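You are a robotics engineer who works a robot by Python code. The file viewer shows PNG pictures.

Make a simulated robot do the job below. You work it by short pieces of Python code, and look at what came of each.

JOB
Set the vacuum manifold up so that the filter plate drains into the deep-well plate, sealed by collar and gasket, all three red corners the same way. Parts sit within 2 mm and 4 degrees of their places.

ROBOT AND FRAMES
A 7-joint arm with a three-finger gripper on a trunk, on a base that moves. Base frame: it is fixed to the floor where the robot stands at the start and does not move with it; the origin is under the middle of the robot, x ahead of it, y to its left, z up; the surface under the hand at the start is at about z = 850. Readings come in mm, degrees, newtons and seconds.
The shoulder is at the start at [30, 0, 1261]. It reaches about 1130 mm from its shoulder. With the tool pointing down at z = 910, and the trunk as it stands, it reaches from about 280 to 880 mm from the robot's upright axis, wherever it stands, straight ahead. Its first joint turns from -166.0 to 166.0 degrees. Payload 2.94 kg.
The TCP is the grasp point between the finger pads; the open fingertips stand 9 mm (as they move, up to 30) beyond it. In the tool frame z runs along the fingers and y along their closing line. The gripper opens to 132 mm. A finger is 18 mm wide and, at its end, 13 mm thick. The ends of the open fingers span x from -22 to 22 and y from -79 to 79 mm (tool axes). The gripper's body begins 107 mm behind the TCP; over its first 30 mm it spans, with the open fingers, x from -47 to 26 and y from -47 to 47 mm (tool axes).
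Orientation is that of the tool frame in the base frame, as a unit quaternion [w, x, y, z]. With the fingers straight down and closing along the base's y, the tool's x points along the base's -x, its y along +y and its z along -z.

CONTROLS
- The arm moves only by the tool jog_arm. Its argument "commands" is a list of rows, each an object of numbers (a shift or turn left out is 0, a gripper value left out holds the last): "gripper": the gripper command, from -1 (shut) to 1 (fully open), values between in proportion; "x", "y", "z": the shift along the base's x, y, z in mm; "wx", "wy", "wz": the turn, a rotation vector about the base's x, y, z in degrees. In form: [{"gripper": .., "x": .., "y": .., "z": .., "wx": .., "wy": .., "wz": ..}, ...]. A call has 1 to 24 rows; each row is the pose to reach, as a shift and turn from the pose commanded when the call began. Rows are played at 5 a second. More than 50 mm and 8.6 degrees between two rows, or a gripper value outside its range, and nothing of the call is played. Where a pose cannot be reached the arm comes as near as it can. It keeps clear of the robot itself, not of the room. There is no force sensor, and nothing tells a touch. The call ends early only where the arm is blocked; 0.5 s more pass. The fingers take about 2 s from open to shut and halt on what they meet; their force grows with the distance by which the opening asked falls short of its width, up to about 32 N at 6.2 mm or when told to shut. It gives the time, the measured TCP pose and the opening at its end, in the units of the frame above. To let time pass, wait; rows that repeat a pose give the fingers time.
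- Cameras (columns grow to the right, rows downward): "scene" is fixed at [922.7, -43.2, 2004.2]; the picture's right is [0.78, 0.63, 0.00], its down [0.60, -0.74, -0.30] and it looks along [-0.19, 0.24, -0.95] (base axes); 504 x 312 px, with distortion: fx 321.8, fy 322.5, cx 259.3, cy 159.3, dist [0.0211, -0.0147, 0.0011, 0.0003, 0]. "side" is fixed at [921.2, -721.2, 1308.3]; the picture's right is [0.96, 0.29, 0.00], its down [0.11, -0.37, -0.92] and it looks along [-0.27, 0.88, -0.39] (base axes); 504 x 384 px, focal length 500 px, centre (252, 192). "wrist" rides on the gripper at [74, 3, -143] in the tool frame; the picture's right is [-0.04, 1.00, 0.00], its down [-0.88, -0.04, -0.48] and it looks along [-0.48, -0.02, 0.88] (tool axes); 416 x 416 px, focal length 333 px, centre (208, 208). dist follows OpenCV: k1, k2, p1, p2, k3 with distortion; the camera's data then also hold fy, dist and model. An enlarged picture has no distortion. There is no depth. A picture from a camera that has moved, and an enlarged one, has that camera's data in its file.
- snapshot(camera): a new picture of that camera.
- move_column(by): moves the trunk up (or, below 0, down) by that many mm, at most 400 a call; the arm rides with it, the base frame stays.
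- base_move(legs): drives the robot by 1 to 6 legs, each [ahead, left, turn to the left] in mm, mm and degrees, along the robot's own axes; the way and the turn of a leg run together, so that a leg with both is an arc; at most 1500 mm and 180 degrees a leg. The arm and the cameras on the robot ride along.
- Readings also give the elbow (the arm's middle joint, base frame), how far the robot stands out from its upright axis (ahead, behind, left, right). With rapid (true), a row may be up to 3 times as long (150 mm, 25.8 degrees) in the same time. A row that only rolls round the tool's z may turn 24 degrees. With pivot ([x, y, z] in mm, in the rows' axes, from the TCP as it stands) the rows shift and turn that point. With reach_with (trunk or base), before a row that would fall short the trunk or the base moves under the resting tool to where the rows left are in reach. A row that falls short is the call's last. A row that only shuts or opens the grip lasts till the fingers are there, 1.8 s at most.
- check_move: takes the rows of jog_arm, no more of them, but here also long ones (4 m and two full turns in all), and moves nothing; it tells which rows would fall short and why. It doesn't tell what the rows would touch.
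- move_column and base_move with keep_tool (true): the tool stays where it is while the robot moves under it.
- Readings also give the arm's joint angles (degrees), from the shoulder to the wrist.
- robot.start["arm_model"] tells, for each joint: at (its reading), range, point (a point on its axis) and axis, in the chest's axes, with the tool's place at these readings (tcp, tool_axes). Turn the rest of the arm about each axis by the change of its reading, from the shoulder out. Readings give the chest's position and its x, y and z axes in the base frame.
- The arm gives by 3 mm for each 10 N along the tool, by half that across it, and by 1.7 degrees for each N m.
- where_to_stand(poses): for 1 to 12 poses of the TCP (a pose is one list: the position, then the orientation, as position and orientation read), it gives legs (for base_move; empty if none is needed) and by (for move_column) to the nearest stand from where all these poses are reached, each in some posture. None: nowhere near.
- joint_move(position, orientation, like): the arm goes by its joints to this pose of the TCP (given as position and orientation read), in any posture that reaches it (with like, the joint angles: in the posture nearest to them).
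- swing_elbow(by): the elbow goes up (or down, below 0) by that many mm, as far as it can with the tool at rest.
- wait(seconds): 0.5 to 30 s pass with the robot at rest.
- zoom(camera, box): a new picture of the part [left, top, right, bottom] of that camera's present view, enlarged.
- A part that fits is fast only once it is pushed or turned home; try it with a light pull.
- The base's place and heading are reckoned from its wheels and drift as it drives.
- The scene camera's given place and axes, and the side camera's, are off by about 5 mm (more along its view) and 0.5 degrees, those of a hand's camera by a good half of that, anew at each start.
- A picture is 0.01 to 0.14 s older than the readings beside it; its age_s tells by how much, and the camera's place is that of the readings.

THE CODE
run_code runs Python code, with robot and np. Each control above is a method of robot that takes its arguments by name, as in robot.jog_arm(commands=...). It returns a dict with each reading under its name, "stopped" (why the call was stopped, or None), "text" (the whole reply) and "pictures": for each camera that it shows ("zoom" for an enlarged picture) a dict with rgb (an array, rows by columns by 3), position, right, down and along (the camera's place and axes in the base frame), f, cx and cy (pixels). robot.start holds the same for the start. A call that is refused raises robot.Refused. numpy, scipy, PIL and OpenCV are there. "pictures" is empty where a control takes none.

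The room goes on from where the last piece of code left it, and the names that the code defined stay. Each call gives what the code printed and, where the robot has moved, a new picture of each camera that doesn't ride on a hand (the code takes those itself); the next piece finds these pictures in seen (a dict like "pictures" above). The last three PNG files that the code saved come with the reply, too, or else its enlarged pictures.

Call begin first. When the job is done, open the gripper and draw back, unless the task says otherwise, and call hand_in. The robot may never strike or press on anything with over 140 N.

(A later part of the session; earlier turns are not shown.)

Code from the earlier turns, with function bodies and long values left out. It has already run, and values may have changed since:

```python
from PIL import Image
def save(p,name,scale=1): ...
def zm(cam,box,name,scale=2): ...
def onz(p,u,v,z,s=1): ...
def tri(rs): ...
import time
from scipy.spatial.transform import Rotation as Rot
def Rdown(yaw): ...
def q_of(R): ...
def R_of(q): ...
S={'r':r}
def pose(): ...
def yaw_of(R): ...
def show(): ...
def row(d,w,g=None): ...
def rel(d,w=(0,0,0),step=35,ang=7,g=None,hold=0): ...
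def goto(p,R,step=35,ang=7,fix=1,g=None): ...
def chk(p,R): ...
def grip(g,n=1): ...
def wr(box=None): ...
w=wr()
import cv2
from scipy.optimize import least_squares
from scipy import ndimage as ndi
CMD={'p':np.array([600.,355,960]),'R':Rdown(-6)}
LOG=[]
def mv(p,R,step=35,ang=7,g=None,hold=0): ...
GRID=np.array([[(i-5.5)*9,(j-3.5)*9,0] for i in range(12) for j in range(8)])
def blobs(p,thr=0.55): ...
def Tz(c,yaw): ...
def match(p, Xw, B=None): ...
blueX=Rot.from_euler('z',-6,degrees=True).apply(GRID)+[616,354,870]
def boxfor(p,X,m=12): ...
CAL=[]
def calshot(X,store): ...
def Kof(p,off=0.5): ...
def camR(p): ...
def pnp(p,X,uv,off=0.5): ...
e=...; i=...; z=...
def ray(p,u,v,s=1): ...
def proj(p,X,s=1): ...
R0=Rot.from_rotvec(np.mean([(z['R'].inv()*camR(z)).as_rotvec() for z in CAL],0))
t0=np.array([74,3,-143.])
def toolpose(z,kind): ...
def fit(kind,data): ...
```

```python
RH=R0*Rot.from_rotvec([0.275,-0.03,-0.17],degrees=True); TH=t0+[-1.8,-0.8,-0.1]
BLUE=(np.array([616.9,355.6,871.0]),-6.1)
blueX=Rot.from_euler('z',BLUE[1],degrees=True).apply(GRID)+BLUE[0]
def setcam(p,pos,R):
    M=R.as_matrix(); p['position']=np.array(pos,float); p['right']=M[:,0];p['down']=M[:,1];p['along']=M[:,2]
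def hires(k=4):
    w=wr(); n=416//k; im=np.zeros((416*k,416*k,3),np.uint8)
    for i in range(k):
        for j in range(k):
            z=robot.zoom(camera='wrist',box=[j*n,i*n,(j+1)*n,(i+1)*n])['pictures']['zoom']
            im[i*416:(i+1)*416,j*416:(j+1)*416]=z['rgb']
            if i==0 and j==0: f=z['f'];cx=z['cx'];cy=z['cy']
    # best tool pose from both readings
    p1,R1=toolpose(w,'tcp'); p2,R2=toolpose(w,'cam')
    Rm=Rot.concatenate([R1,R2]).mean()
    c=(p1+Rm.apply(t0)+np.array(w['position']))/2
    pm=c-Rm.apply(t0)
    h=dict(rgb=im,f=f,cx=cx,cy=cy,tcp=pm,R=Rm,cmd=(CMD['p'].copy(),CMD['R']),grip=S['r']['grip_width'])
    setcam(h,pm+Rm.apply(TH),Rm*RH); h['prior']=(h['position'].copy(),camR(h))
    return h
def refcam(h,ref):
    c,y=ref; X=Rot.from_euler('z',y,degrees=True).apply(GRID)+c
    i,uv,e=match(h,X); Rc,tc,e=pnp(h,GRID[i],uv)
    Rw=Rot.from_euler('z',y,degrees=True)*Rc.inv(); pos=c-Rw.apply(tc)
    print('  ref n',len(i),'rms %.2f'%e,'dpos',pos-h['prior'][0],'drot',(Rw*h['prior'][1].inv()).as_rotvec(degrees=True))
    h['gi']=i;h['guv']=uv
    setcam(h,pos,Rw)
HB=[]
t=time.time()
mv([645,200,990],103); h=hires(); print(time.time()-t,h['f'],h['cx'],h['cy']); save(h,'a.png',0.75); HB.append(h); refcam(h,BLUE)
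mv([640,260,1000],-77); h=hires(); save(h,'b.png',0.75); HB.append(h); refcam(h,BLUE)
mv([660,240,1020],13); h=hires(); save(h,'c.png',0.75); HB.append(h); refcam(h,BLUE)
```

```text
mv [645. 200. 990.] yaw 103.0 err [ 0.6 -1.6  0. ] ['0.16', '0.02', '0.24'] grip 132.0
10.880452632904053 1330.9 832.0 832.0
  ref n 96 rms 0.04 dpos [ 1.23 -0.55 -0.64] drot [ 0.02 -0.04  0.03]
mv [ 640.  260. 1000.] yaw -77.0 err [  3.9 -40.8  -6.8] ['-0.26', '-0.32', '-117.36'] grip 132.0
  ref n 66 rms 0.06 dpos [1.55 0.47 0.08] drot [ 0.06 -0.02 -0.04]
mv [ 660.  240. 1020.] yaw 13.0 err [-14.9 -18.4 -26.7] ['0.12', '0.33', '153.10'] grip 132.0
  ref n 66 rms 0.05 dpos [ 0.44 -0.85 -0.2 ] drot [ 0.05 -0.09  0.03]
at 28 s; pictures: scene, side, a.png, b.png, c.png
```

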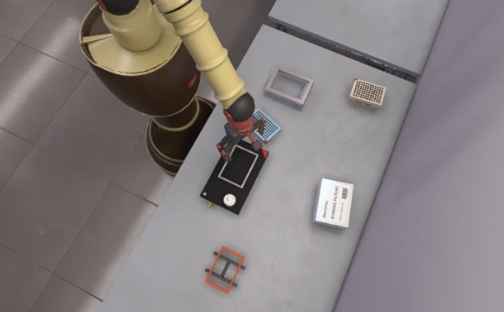

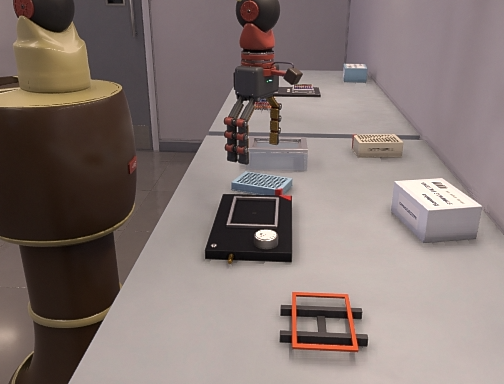

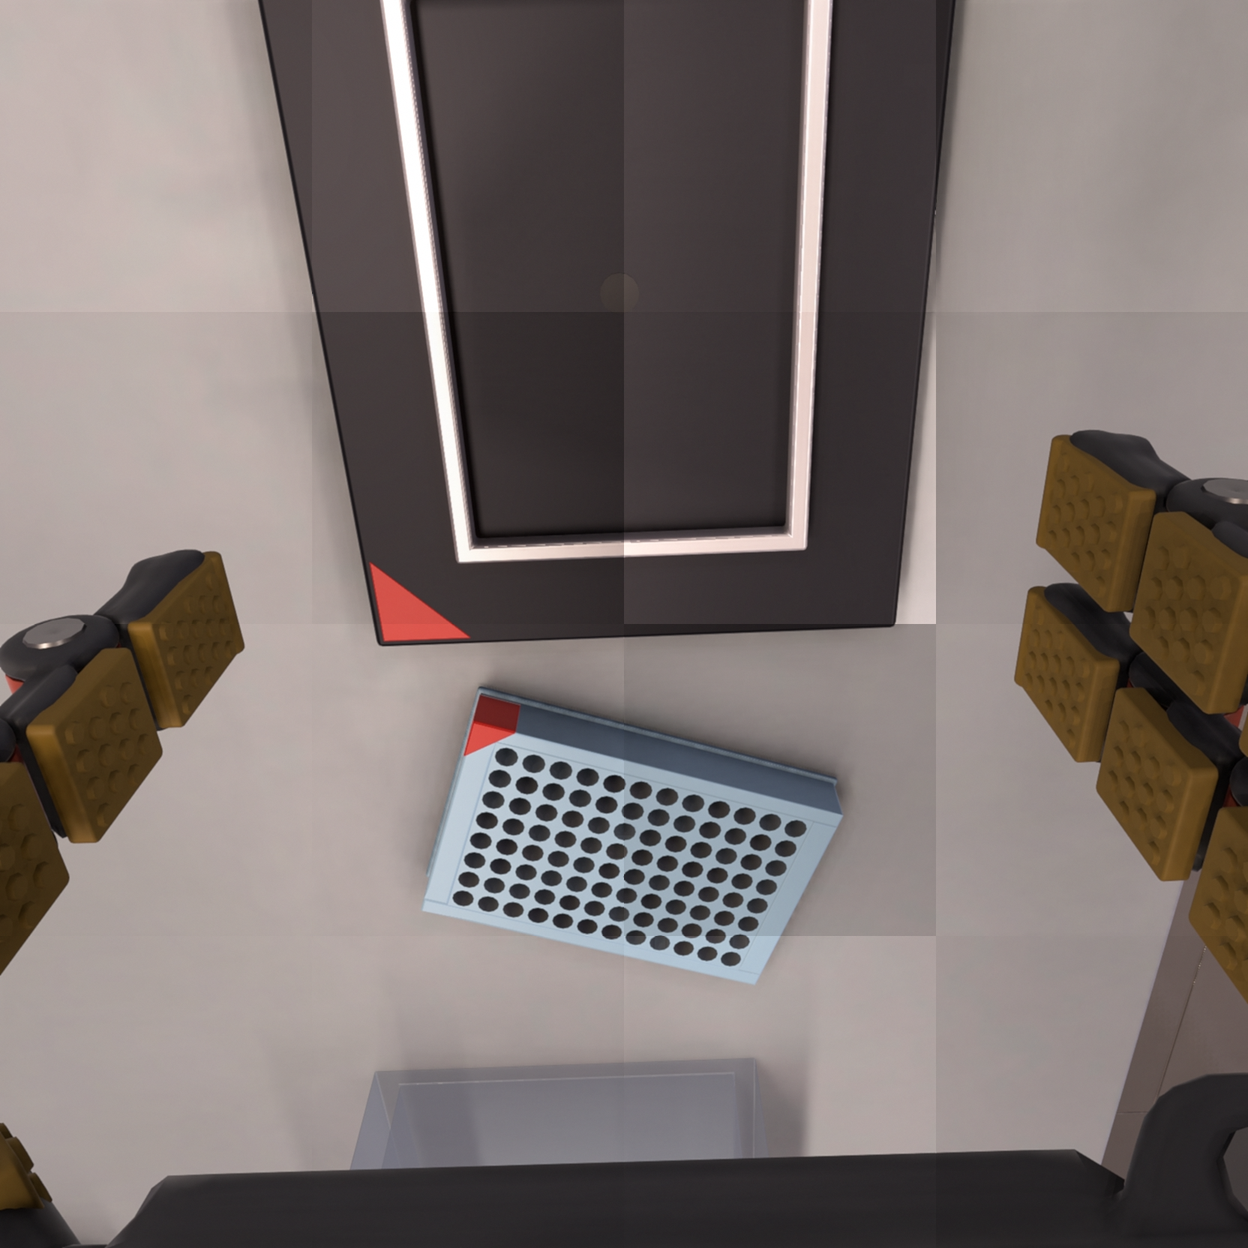

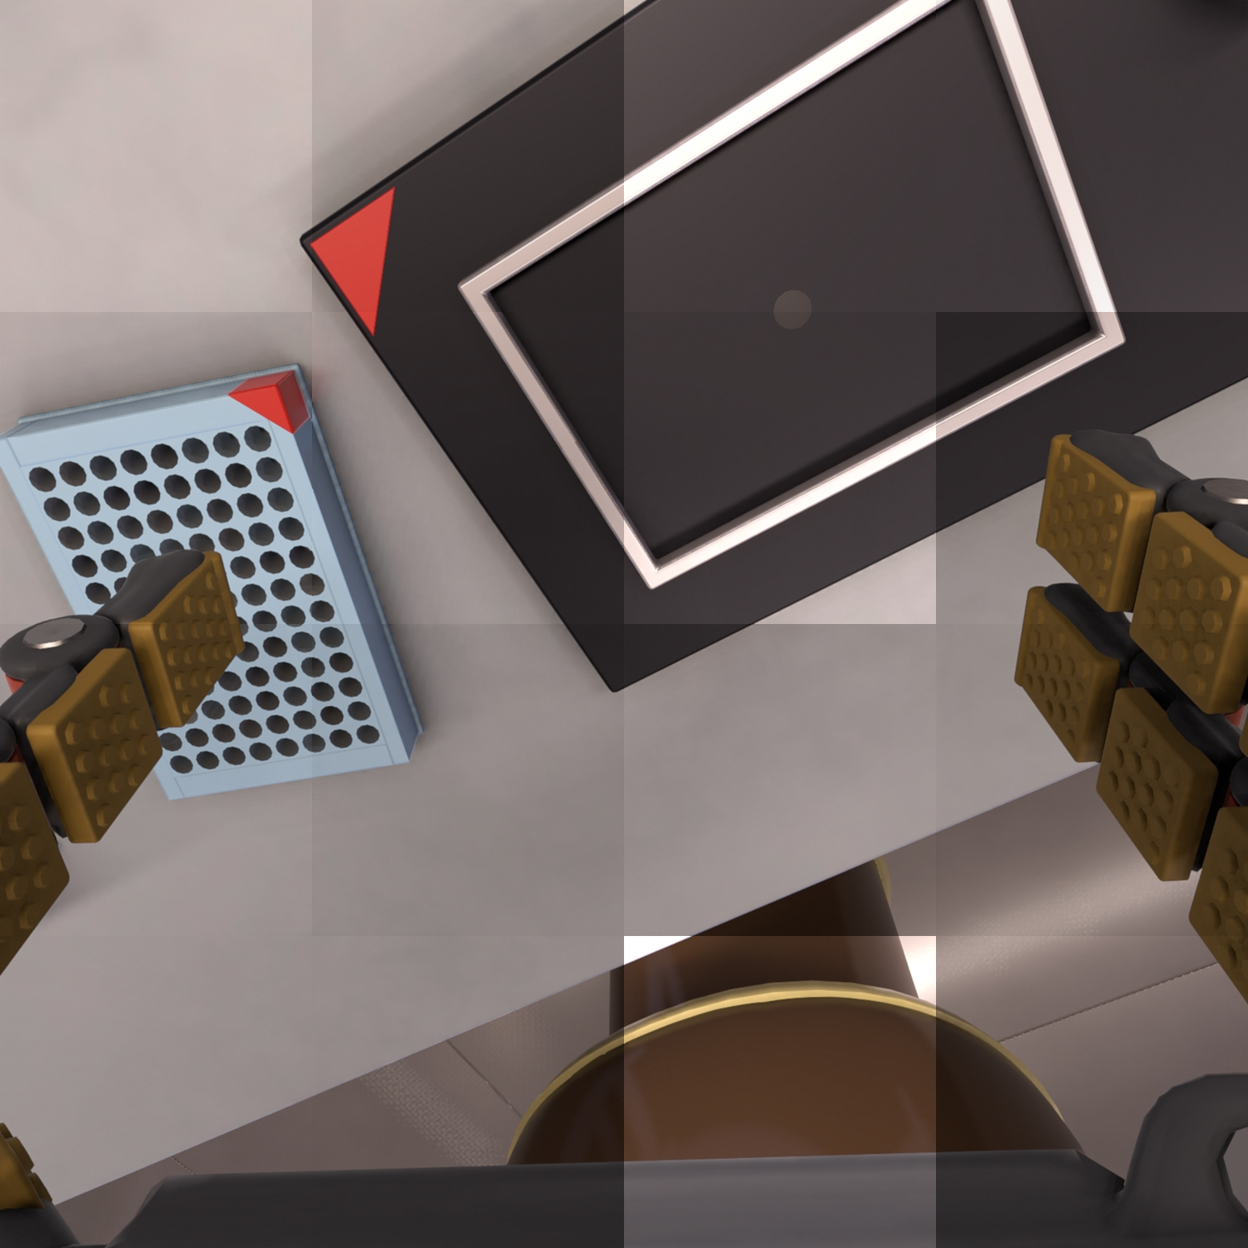

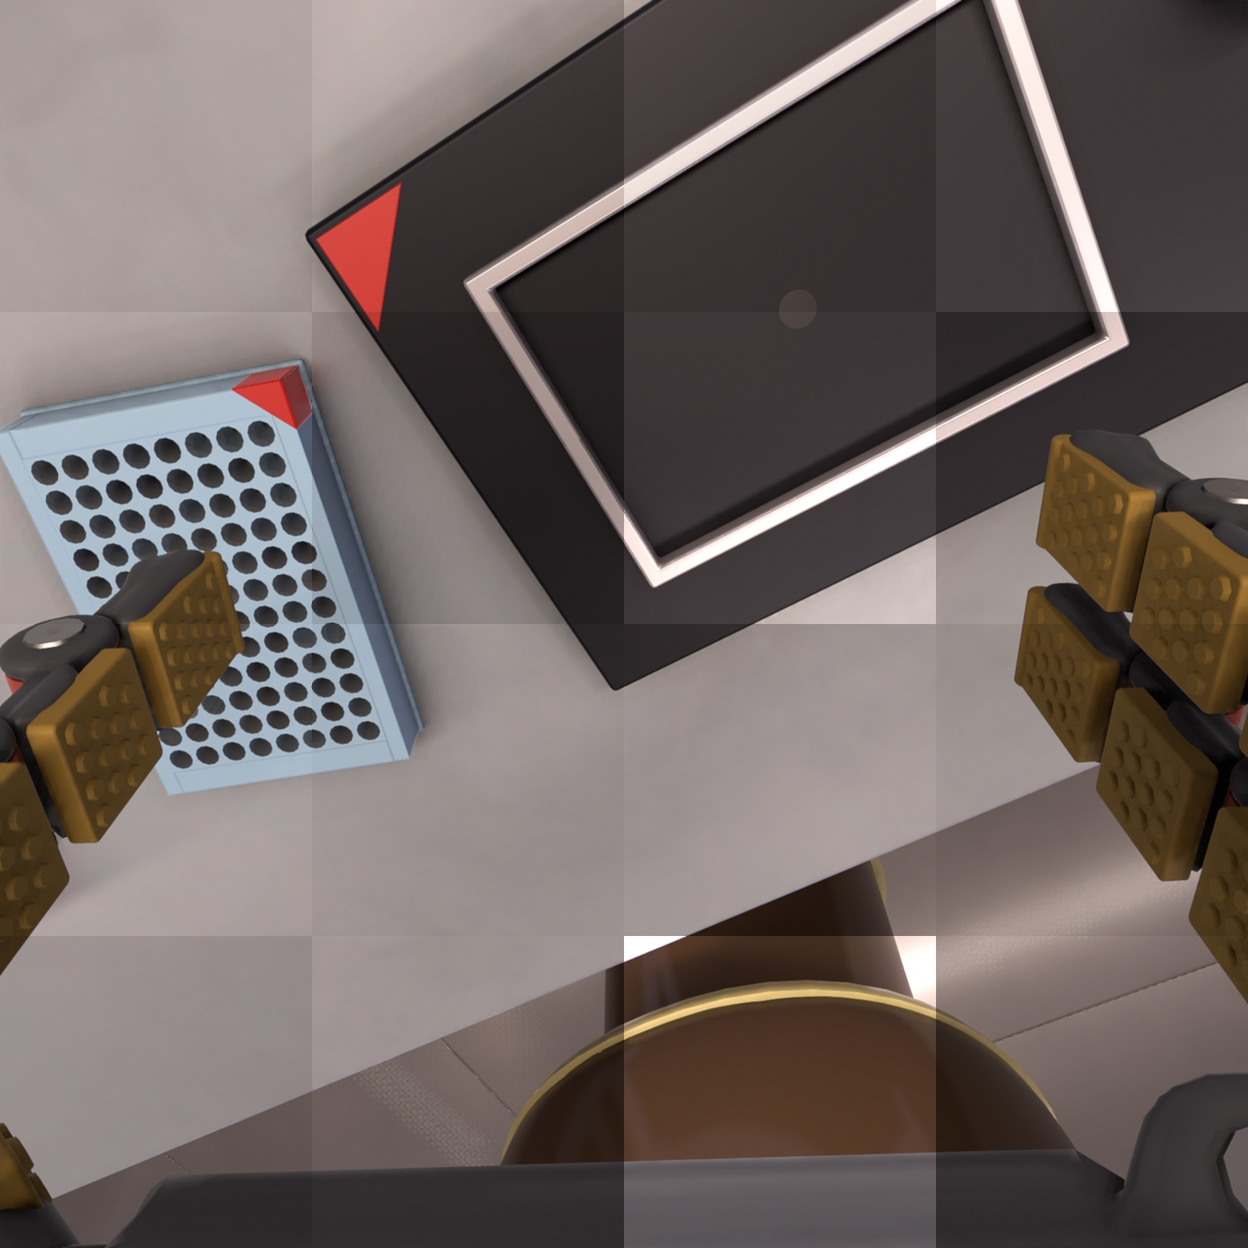

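```python
print(S['r']['text']); print(S['r'].keys())
class Short(Exception): pass
def mv(p,yaw,step=35,ang=7,g=None,hold=0,tilt=(0,0),tol=4,quiet=False):
    p=np.array(p,float)
    p0=CMD['p'];Rs=CMD['R'];y0=CMD['yaw'];ti0=np.array(CMD['tilt'],float);ti=np.array(tilt,float)
    n=max(1,int(np.ceil(max(np.linalg.norm(p-p0)/step,(abs(yaw-y0)+np.linalg.norm(ti-ti0))/ang))))
    def at(f): 
        t_=ti0+(ti-ti0)*f
        return p0+(p-p0)*f, Rot.from_rotvec([t_[0],t_[1],0],degrees=True)*Rdown(y0+(yaw-y0)*f), y0+(yaw-y0)*f, t_
    i=0
    while i<n:
        k=min(20,n-i); rows=[]
        for j in range(i+1,i+k+1):
            pj,Rj,yj,tj=at(j/n); rows.append(row(pj-CMD['p'],(Rj*CMD['R'].inv()).as_rotvec(degrees=True),g))
        i+=k
        if i==n: rows+=[rows[-1]]*min(hold,4)
        r=robot.jog_arm(commands=rows); S['r']=r
        CMD.update(p=pj,R=Rj,yaw=yj,tilt=tj)
        pm,Rm=pose(); e=pm-pj; ew=(Rm*Rj.inv()).as_rotvec(degrees=True)
        if r['stopped'] or np.linalg.norm(e)>tol or np.linalg.norm(ew)>2.5 or 'short' in r['text']:
            print(r['text']); print('err',e,ew); raise Short()
    LOG.append((p,Rj,pm,Rm))
    if not quiet: print('mv',p,'yaw %.1f'%yaw,'err',np.round(e,1),ew,'grip',r['grip_width'])
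def resync(near=None):
    p,R=pose(); y=yaw_of(R)
    if near is not None: y+=360*np.round((near-y)/360)
    t_=(R*Rdown(y).inv()).as_rotvec(degrees=True)
    CMD.update(p=p,R=R,yaw=y,tilt=t_[:2])
resync(166); print(CMD)
HB.pop()
mv([650,230,1020],103)
```

```text
clock: 27.8
position: [645.1, 221.6, 993.3]
orientation: [0.002, 0.993, -0.121, -0.001]
grip_width: 132.0
joint angles: [20.2, 14.9, 36.5, 94.7, -0.3, 33.6, -172.9]
elbow: [376.7, 257.5, 1582.2]
out of reach, approached as far as the arm can: row 1 (row 1: joint 7 at its end (1 is at the shoulder); short by 2.0 mm and 7.0 degrees)
joints allow a turn about the tool's z of: [340.0, 0.0]
trunk travel left (down, up): [-325.0, 215.0]
robot x, y, heading: [90.8, 278.6, 13.0]
stands out: [615.0, 274.0, 273.0, 270.0]
chest position: [96.4, 279.5, 1259.7]
chest axes: [[0.9739, 0.2271, -0.0044], [-0.2271, 0.9739, 0.0005], [0.0044, 0.0005, 1.0]]
dict_keys(['stopped', 'text', 'clock', 'position', 'orientation', 'grip_width', 'joint angles', 'elbow', 'out of reach, approached as far as the arm can', "joints allow a turn about the tool's z of", 'trunk travel left (down, up)', 'robot x, y, heading', 'stands out', 'chest position', 'chest axes', 'pictures'])
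{'p': array([645.1, 221.6, 993.3]), 'R': Rotation.from_matrix(array([[ 0.97, -0.24, -0.  ],
                            [-0.24, -0.97, -0.  ],
                            [-0.  ,  0.  , -1.  ]])), 'yaw': np.float64(166.10499761061993), 'tilt': array([-0.21,  0.14])}
mv [ 650.  230. 1020.] yaw 103.0 err [-0.3 -1.   0.6] [-0.02  0.16 -0.25] grip 132.0
at 30 s; pictures: scene, side
```

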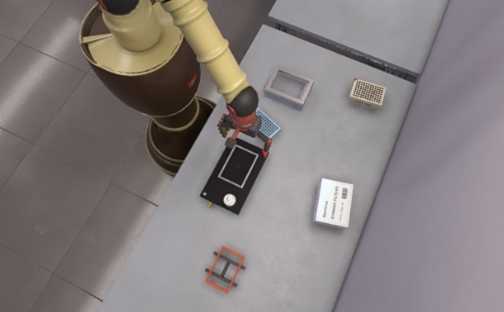

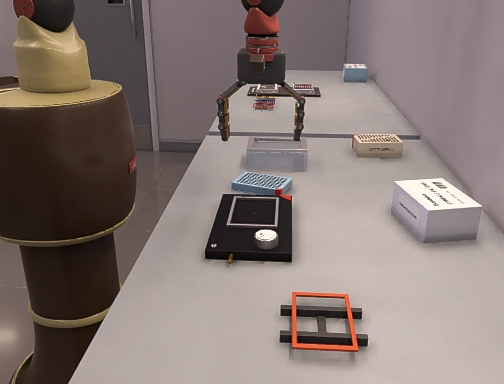

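```python
mv([655,160,990],103); h=hires(); save(h,'a.png',0.75); HB.append(h); refcam(h,BLUE)
mv([640,240,1030],13); h=hires(); save(h,'c.png',0.75); HB.append(h); refcam(h,BLUE)
mv([625,300,1020],-77); h=hires(); save(h,'b.png',0.75); HB.append(h); refcam(h,BLUE)
```

```text
mv [655. 160. 990.] yaw 103.0 err [-0.5 -1.1 -0.4] [ 0.21  0.27 -0.02] grip 132.0
  ref n 96 rms 0.05 dpos [ 0.71 -0.63 -0.44] drot [ 0.08 -0.01  0.  ]
mv [ 640.  240. 1030.] yaw 13.0 err [-1.6 -1.4  1.3] [-0.04  0.34 -0.14] grip 132.0
  ref n 89 rms 0.05 dpos [ 0.94  0.6  -0.65] drot [ 0.   -0.11 -0.07]
mv [ 625.  300. 1020.] yaw -77.0 err [-1.  -1.6  0.6] [-0.05 -0.25  0.24] grip 132.0
  ref n 89 rms 0.13 dpos [ 0.61  0.11 -0.2 ] drot [-0.03  0.   -0.1 ]
at 38 s; pictures: scene, side, a.png, c.png, b.png
```

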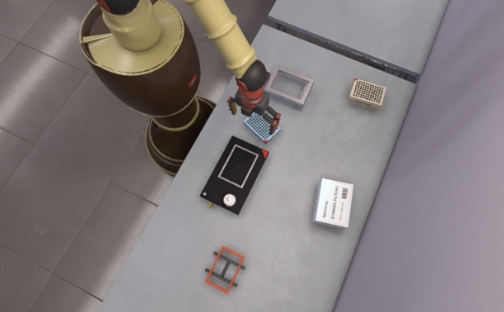

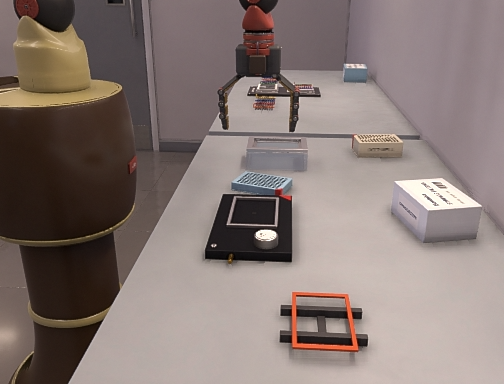

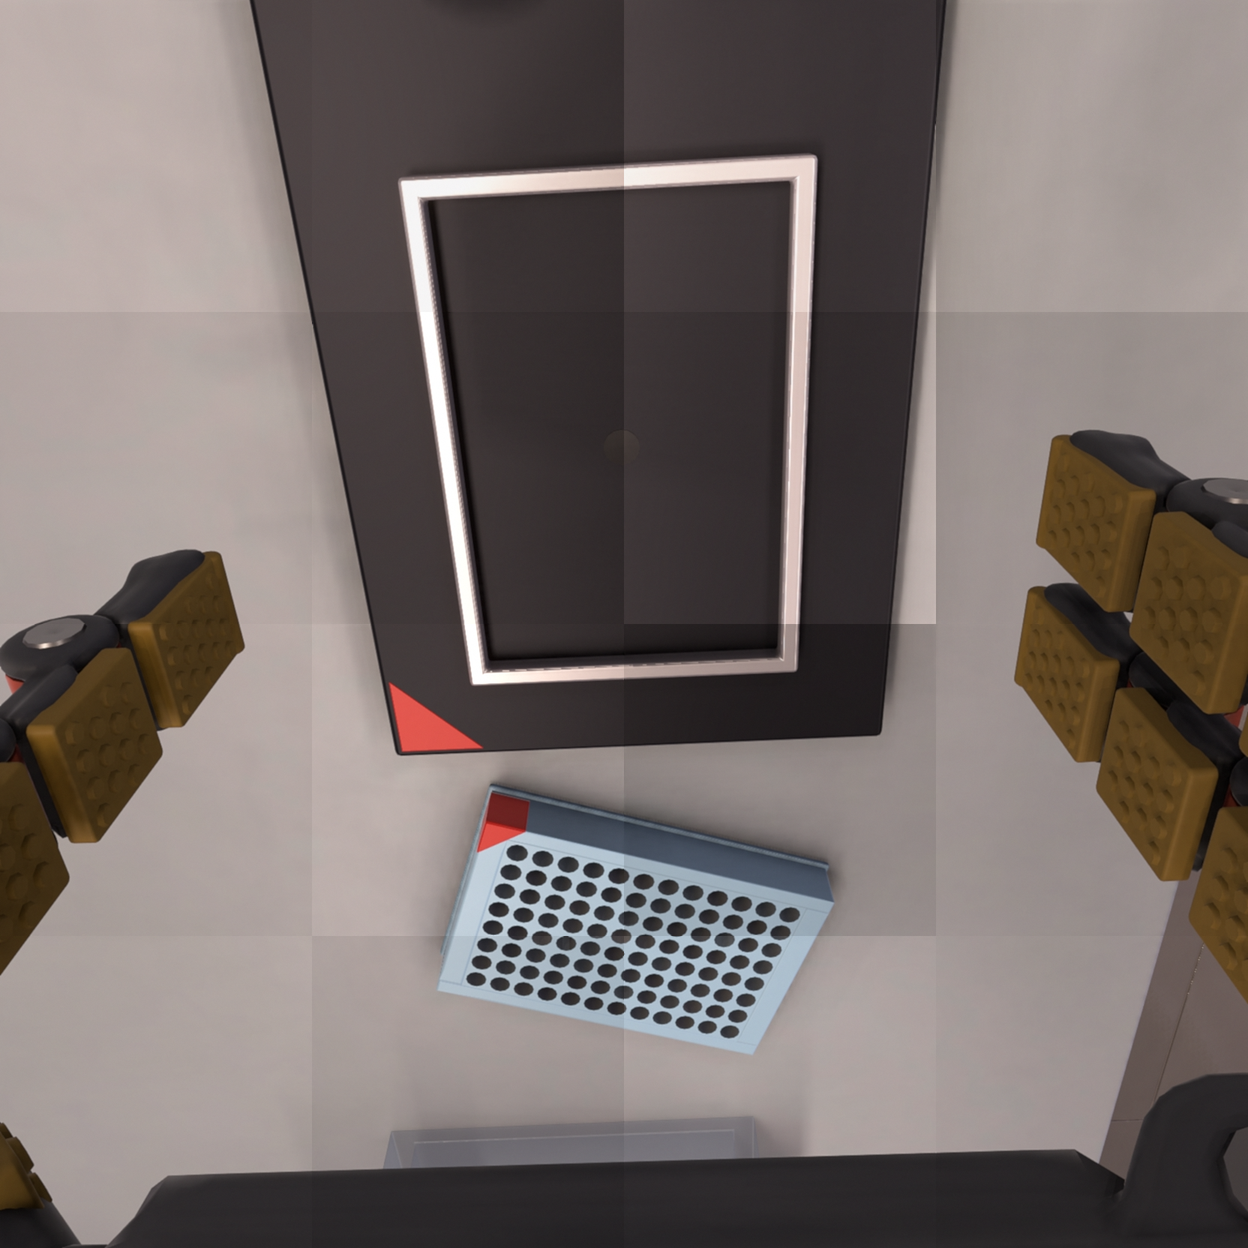

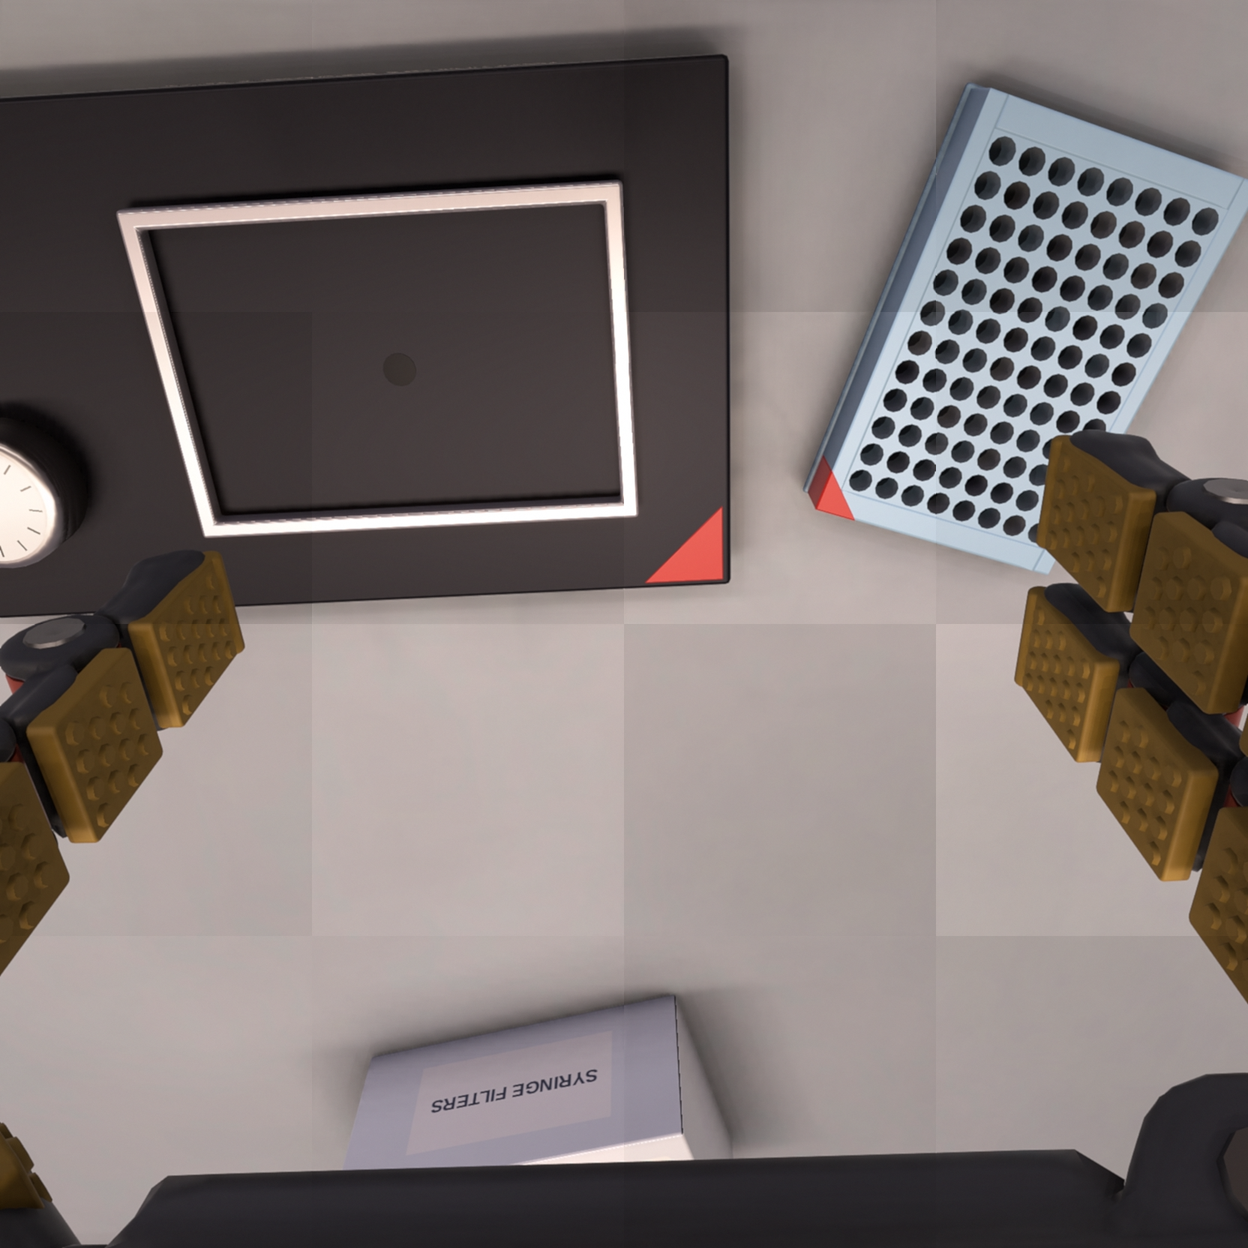

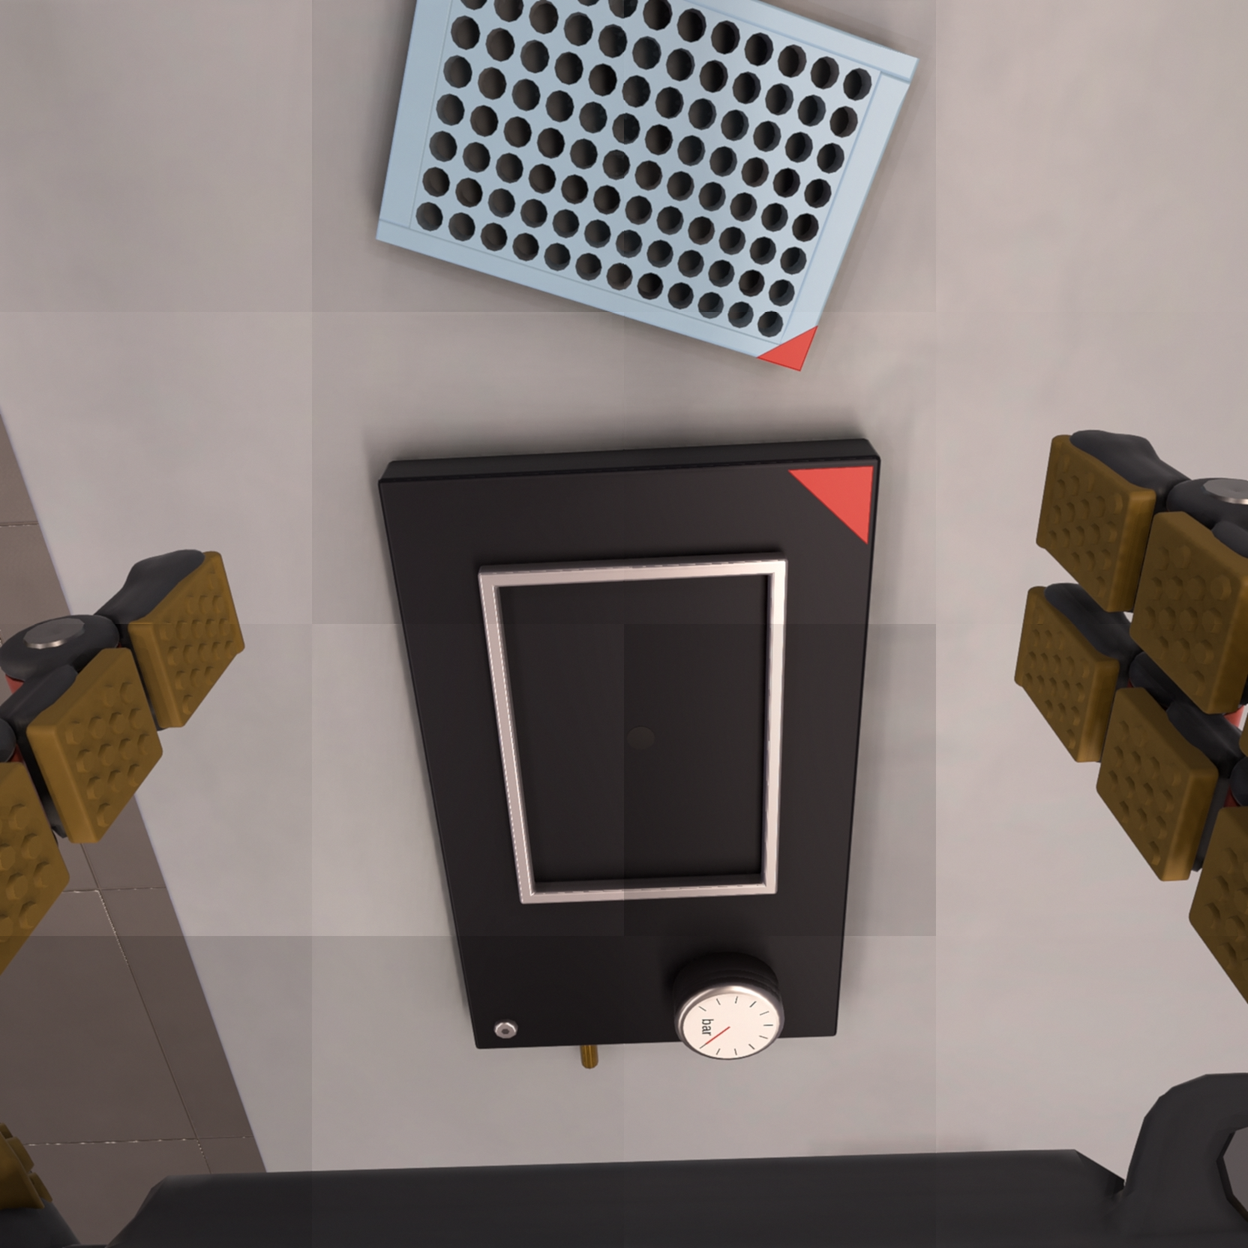

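```python
def T(H,obs,s=0.75):
    x,e=tri([ray(H[i],u,v,s) for i,(u,v) in obs.items()]); print(x,e); return x
A=T(HB,{2:(472,685),3:(637,516),4:(787,559),1:(459,286),0:(457,562)})
B=T(HB,{2:(797,670),3:(622,182),4:(479,571),1:(652,588),0:(806,548)})
C=T(HB,{2:(399,180),3:(205,537),4:(776,893)})
D=T(HB,{2:(816,155),3:(117,212),4:(521,903),1:(1125,341)})
print('ctr',(A+B+C+D)/4,np.linalg.norm(A-B),np.linalg.norm(C-D),np.linalg.norm(A-C),np.linalg.norm(B-D),np.degrees(np.arctan2(*((A+B-C-D)[[1,0]]))))
dot=T(HB,{2:(621,447),3:(399,369),4:(640,738),1:(792,309),0:(619,292)})
T(HB,{2:(402,751),3:(722,578),4:(872,467),1:(310,244),0:(384,641)})
T(HB,{2:(483,747),3:(721,507),4:(789,471),1:(373,336),0:(470,636)})
T(HB,{2:(390,682),3:(646,582),4:(867,544),1:(395,187),0:(370,562)})
def ortho(h,c,yaw,z,L=90,W=65,ppm=6):
    # picture: right = object x (long axis), up = object y
    xs=np.arange(-L,L,1/ppm)+0.5/ppm; ys=-(np.arange(-W,W,1/ppm)+0.5/ppm)
    X,Y=np.meshgrid(xs,ys); P=Rot.from_euler('z',yaw,degrees=True).apply(np.stack([X.ravel(),Y.ravel(),0*X.ravel()],1))+[c[0],c[1],z]
    uv=proj(h,P).astype(np.float32)
    return cv2.remap(h['rgb'],uv[:,0].reshape(X.shape),uv[:,1].reshape(X.shape),cv2.INTER_LINEAR),xs,ys
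```

```text
[685.11 250.83 877.42] [0.2, 0.2, 0.3, 0.4, 0.1]
[590.42 228.34 876.48] [0.3, 0.3, 0.4, 0.6, 0.1]
[717.51 115.82 877.69] [0.1, 0.1, 0.1]
[623.19  92.83 877.34] [0.2, 0.3, 0.1, 0.0]
ctr [654.06 171.96 877.23] 97.32852879186954 97.08265418602784 138.8404177757313 139.41318804132655 103.54377121723816
[654.14 171.8  871.26] [0.1, 0.1, 0.1, 0.1, 0.2]
[704.27 283.47 871.68] [0.1, 0.1, 0.1, 0.1, 0.1]
[679.33 277.34 871.61] [0.2, 0.2, 0.3, 0.4, 0.3]
[710.3  258.45 871.45] [0.2, 0.4, 0.2, 0.3, 0.0]
at 38 s; pictures: none, as the robot has not moved
```

```python
import matplotlib
```

```text
Traceback (most recent call last):
  File "code16", line 2, in <module>
    import matplotlib
ModuleNotFoundError: No module named 'matplotlib'
at 38 s; pictures: none, as the robot has not moved
```

```python
NEST=(np.array([654.1,171.9,871.2]),103.54)
def edges(prof,xs,thr=6):
    g=np.gradient(ndi.gaussian_filter1d(prof,1.0))*6/4
    out=[]
    for i in range(1,len(g)-1):
        if abs(g[i])>thr and abs(g[i])>=abs(g[i-1]) and abs(g[i])>abs(g[i+1]):
            d=0.5*(abs(g[i-1])-abs(g[i+1]))/(abs(g[i-1])-2*abs(g[i])+abs(g[i+1])); out.append('%.2f(%+d)'%(xs[i]+d*(xs[1]-xs[0]),g[i]))
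    return ' '.join(out)
def profs(h,c,yaw,z,L=90,W=65,thr=6,xr=(-30,30),yr=(-20,20)):
    im,xs,ys=ortho(h,c,yaw,z,L,W); g=im.astype(float).mean(2)
    cam=Rot.from_euler('z',-yaw,degrees=True).apply(h['position']-[c[0],c[1],z])
    print('cam',cam); print('  x:',edges(g[(ys>yr[0])&(ys<yr[1])].mean(0),xs,thr)); print('  y:',edges(g[:,(xs>xr[0])&(xs<xr[1])].mean(1)[::-1],ys[::-1],thr))
    return im
for h in HB: im=profs(h,NEST[0],NEST[1],877.2,L=80,W=60)
Image.fromarray(HB[4]['rgb'][1130:1250,660:800]).resize((980,840),Image.BICUBIC).save('a.png')
z=zm('side',[222,190,286,238],'b.png')
```

```text
cam [-45.79   3.73 254.26]
  x: -61.96(+9) 62.46(+12) 64.80(+29) 65.56(+28) 69.74(-40)
  y: -48.93(+29) -48.32(+43) -44.48(-30) -43.79(-30) -42.68(-17) -41.17(+9) 42.80(+17) 43.62(+28) 44.34(+29) 44.96(-9) 47.74(+6) 48.90(-52)
cam [ 12.82 -64.85 258.4 ]
  x: -69.91(+49) -65.64(-27) -64.84(-35) -63.28(-13) 63.70(+8) 64.81(+22) 65.41(+23) 69.90(-32)
  y: -49.07(+34) -48.25(+31) -44.19(-37) -43.60(-61) -42.57(+10) 41.49(+17) 43.72(+30) 44.52(+27) 48.75(-53)
cam [-86.81   4.52 254.75]
  x: -70.02(+27) -69.27(+39) -65.49(-35) -64.82(-34) 61.60(+9) 64.81(+26) 65.62(+21) 69.78(-33)
  y: -48.89(+27) -48.30(+47) -44.77(-31) -43.82(-26) -42.65(-16) -41.19(+8) 42.82(+16) 43.65(+25) 44.34(+32) 44.96(-12) 47.78(+8) 48.90(-45)
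cam [ 72.11  69.84 296.11]
  x: -69.62(+53) -65.77(-39) -64.92(-36) -62.42(-12) 65.34(+47) 69.25(-49)
  y: -48.48(+42) -44.79(-28) -43.81(-33) -41.71(-13) -40.44(+7) 43.60(+28) 44.24(+48) 44.89(-7) 47.61(-6) 48.27(-33) 48.91(-27) 50.99(+7)
cam [202.49  -3.01 285.8 ]
  x: -70.10(+28) -65.77(-9) -64.77(-26) 64.87(+34) 68.98(-22) 69.79(-23) 72.29(-9)
  y: -48.84(+24) -48.29(+38) -44.36(-26) -42.84(-14) 42.71(+13) 44.25(+36) 44.96(-18) 47.73(+13) 48.62(-39)
at 38 s; pictures: a.png, b.png
```

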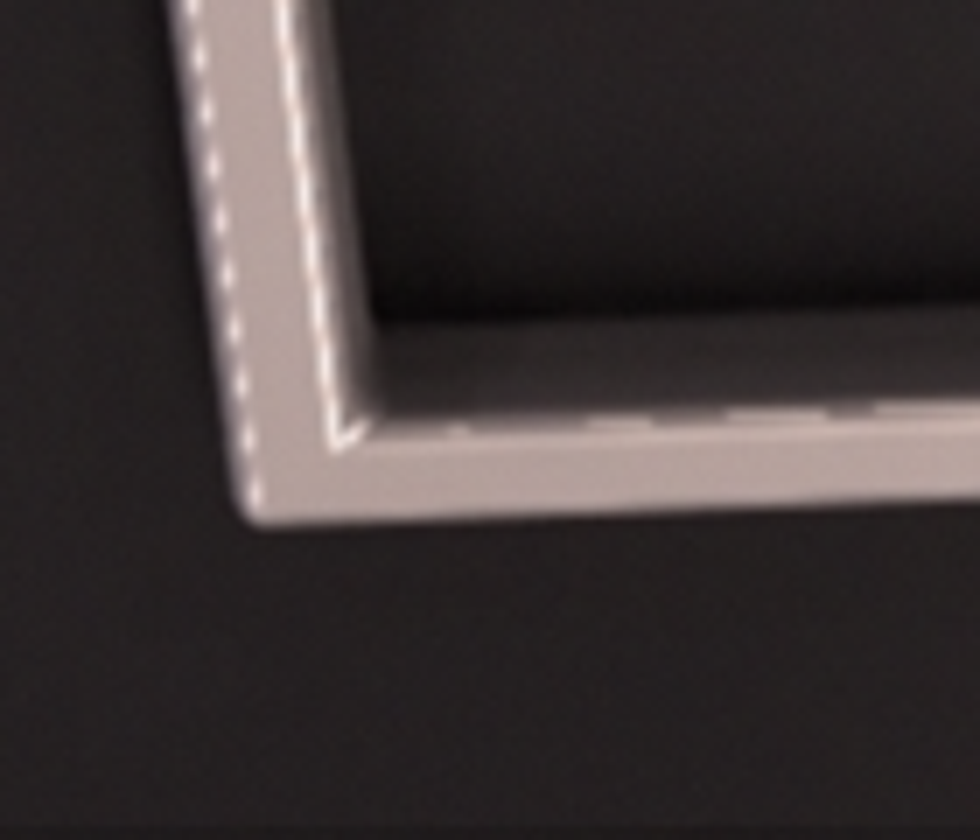

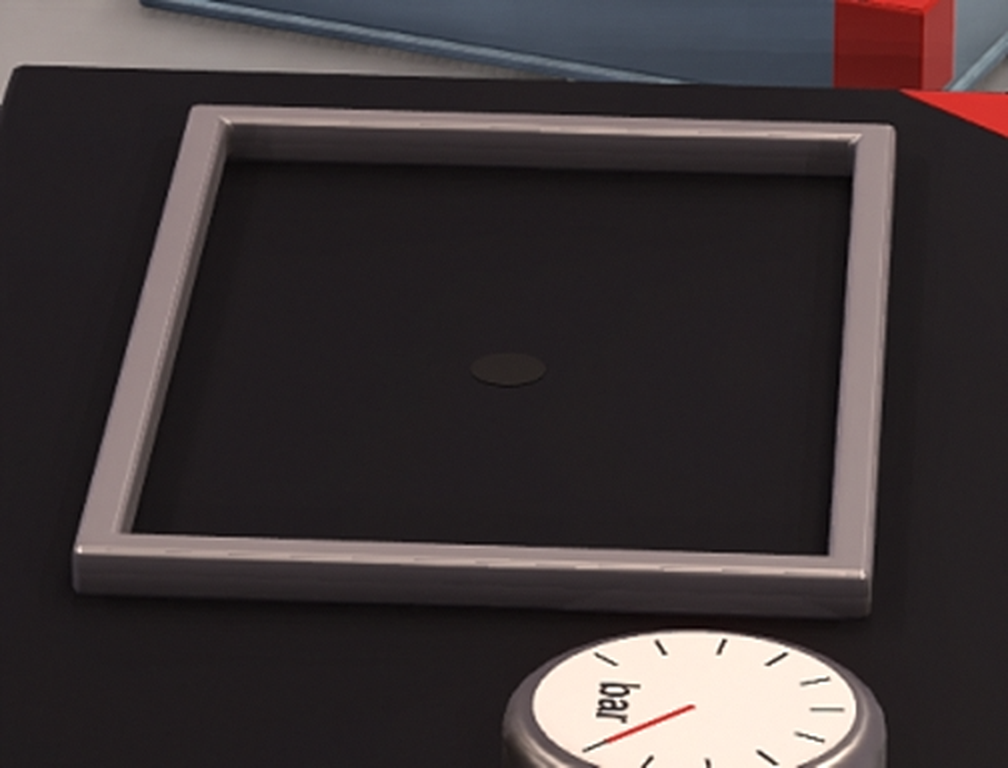

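```python
HC=[]
mv([610,470,1050],-77)
mv([600,500,1060],-77); h=hires(); save(h,'a.png',0.75); HC.append(h); refcam(h,BLUE)
mv([600,460,1070],13); h=hires(); save(h,'b.png',0.75); HC.append(h); refcam(h,BLUE)
mv([620,400,1040],103); h=hires(); save(h,'c.png',0.75); HC.append(h); refcam(h,BLUE)
```

```text
mv [ 610.  470. 1050.] yaw -77.0 err [-1.  -0.9  0.3] [-0.05 -0.25  0.07] grip 132.0
mv [ 600.  500. 1060.] yaw -77.0 err [-2.1  1.3  0.5] [-0.05 -0.25  0.07] grip 132.0
  ref n 96 rms 0.02 dpos [-1.37 -0.21  0.04] drot [-0.04 -0.   -0.03]
mv [ 600.  460. 1070.] yaw 13.0 err [ 0.3 -0.9 -0.7] [ 0.1   0.13 -0.03] grip 132.0
  ref n 96 rms 0.02 dpos [-1.42 -0.07 -0.18] drot [-0.09 -0.01 -0.01]
mv [ 620.  400. 1040.] yaw 103.0 err [-2.5 -2.8 -0.2] [-0.16 -0.02  0.07] grip 132.0
  ref n 96 rms 0.04 dpos [-0.21  0.82 -0.59] drot [ 0.05  0.03 -0.02]
at 47 s; pictures: scene, side, a.png, b.png, c.png
```

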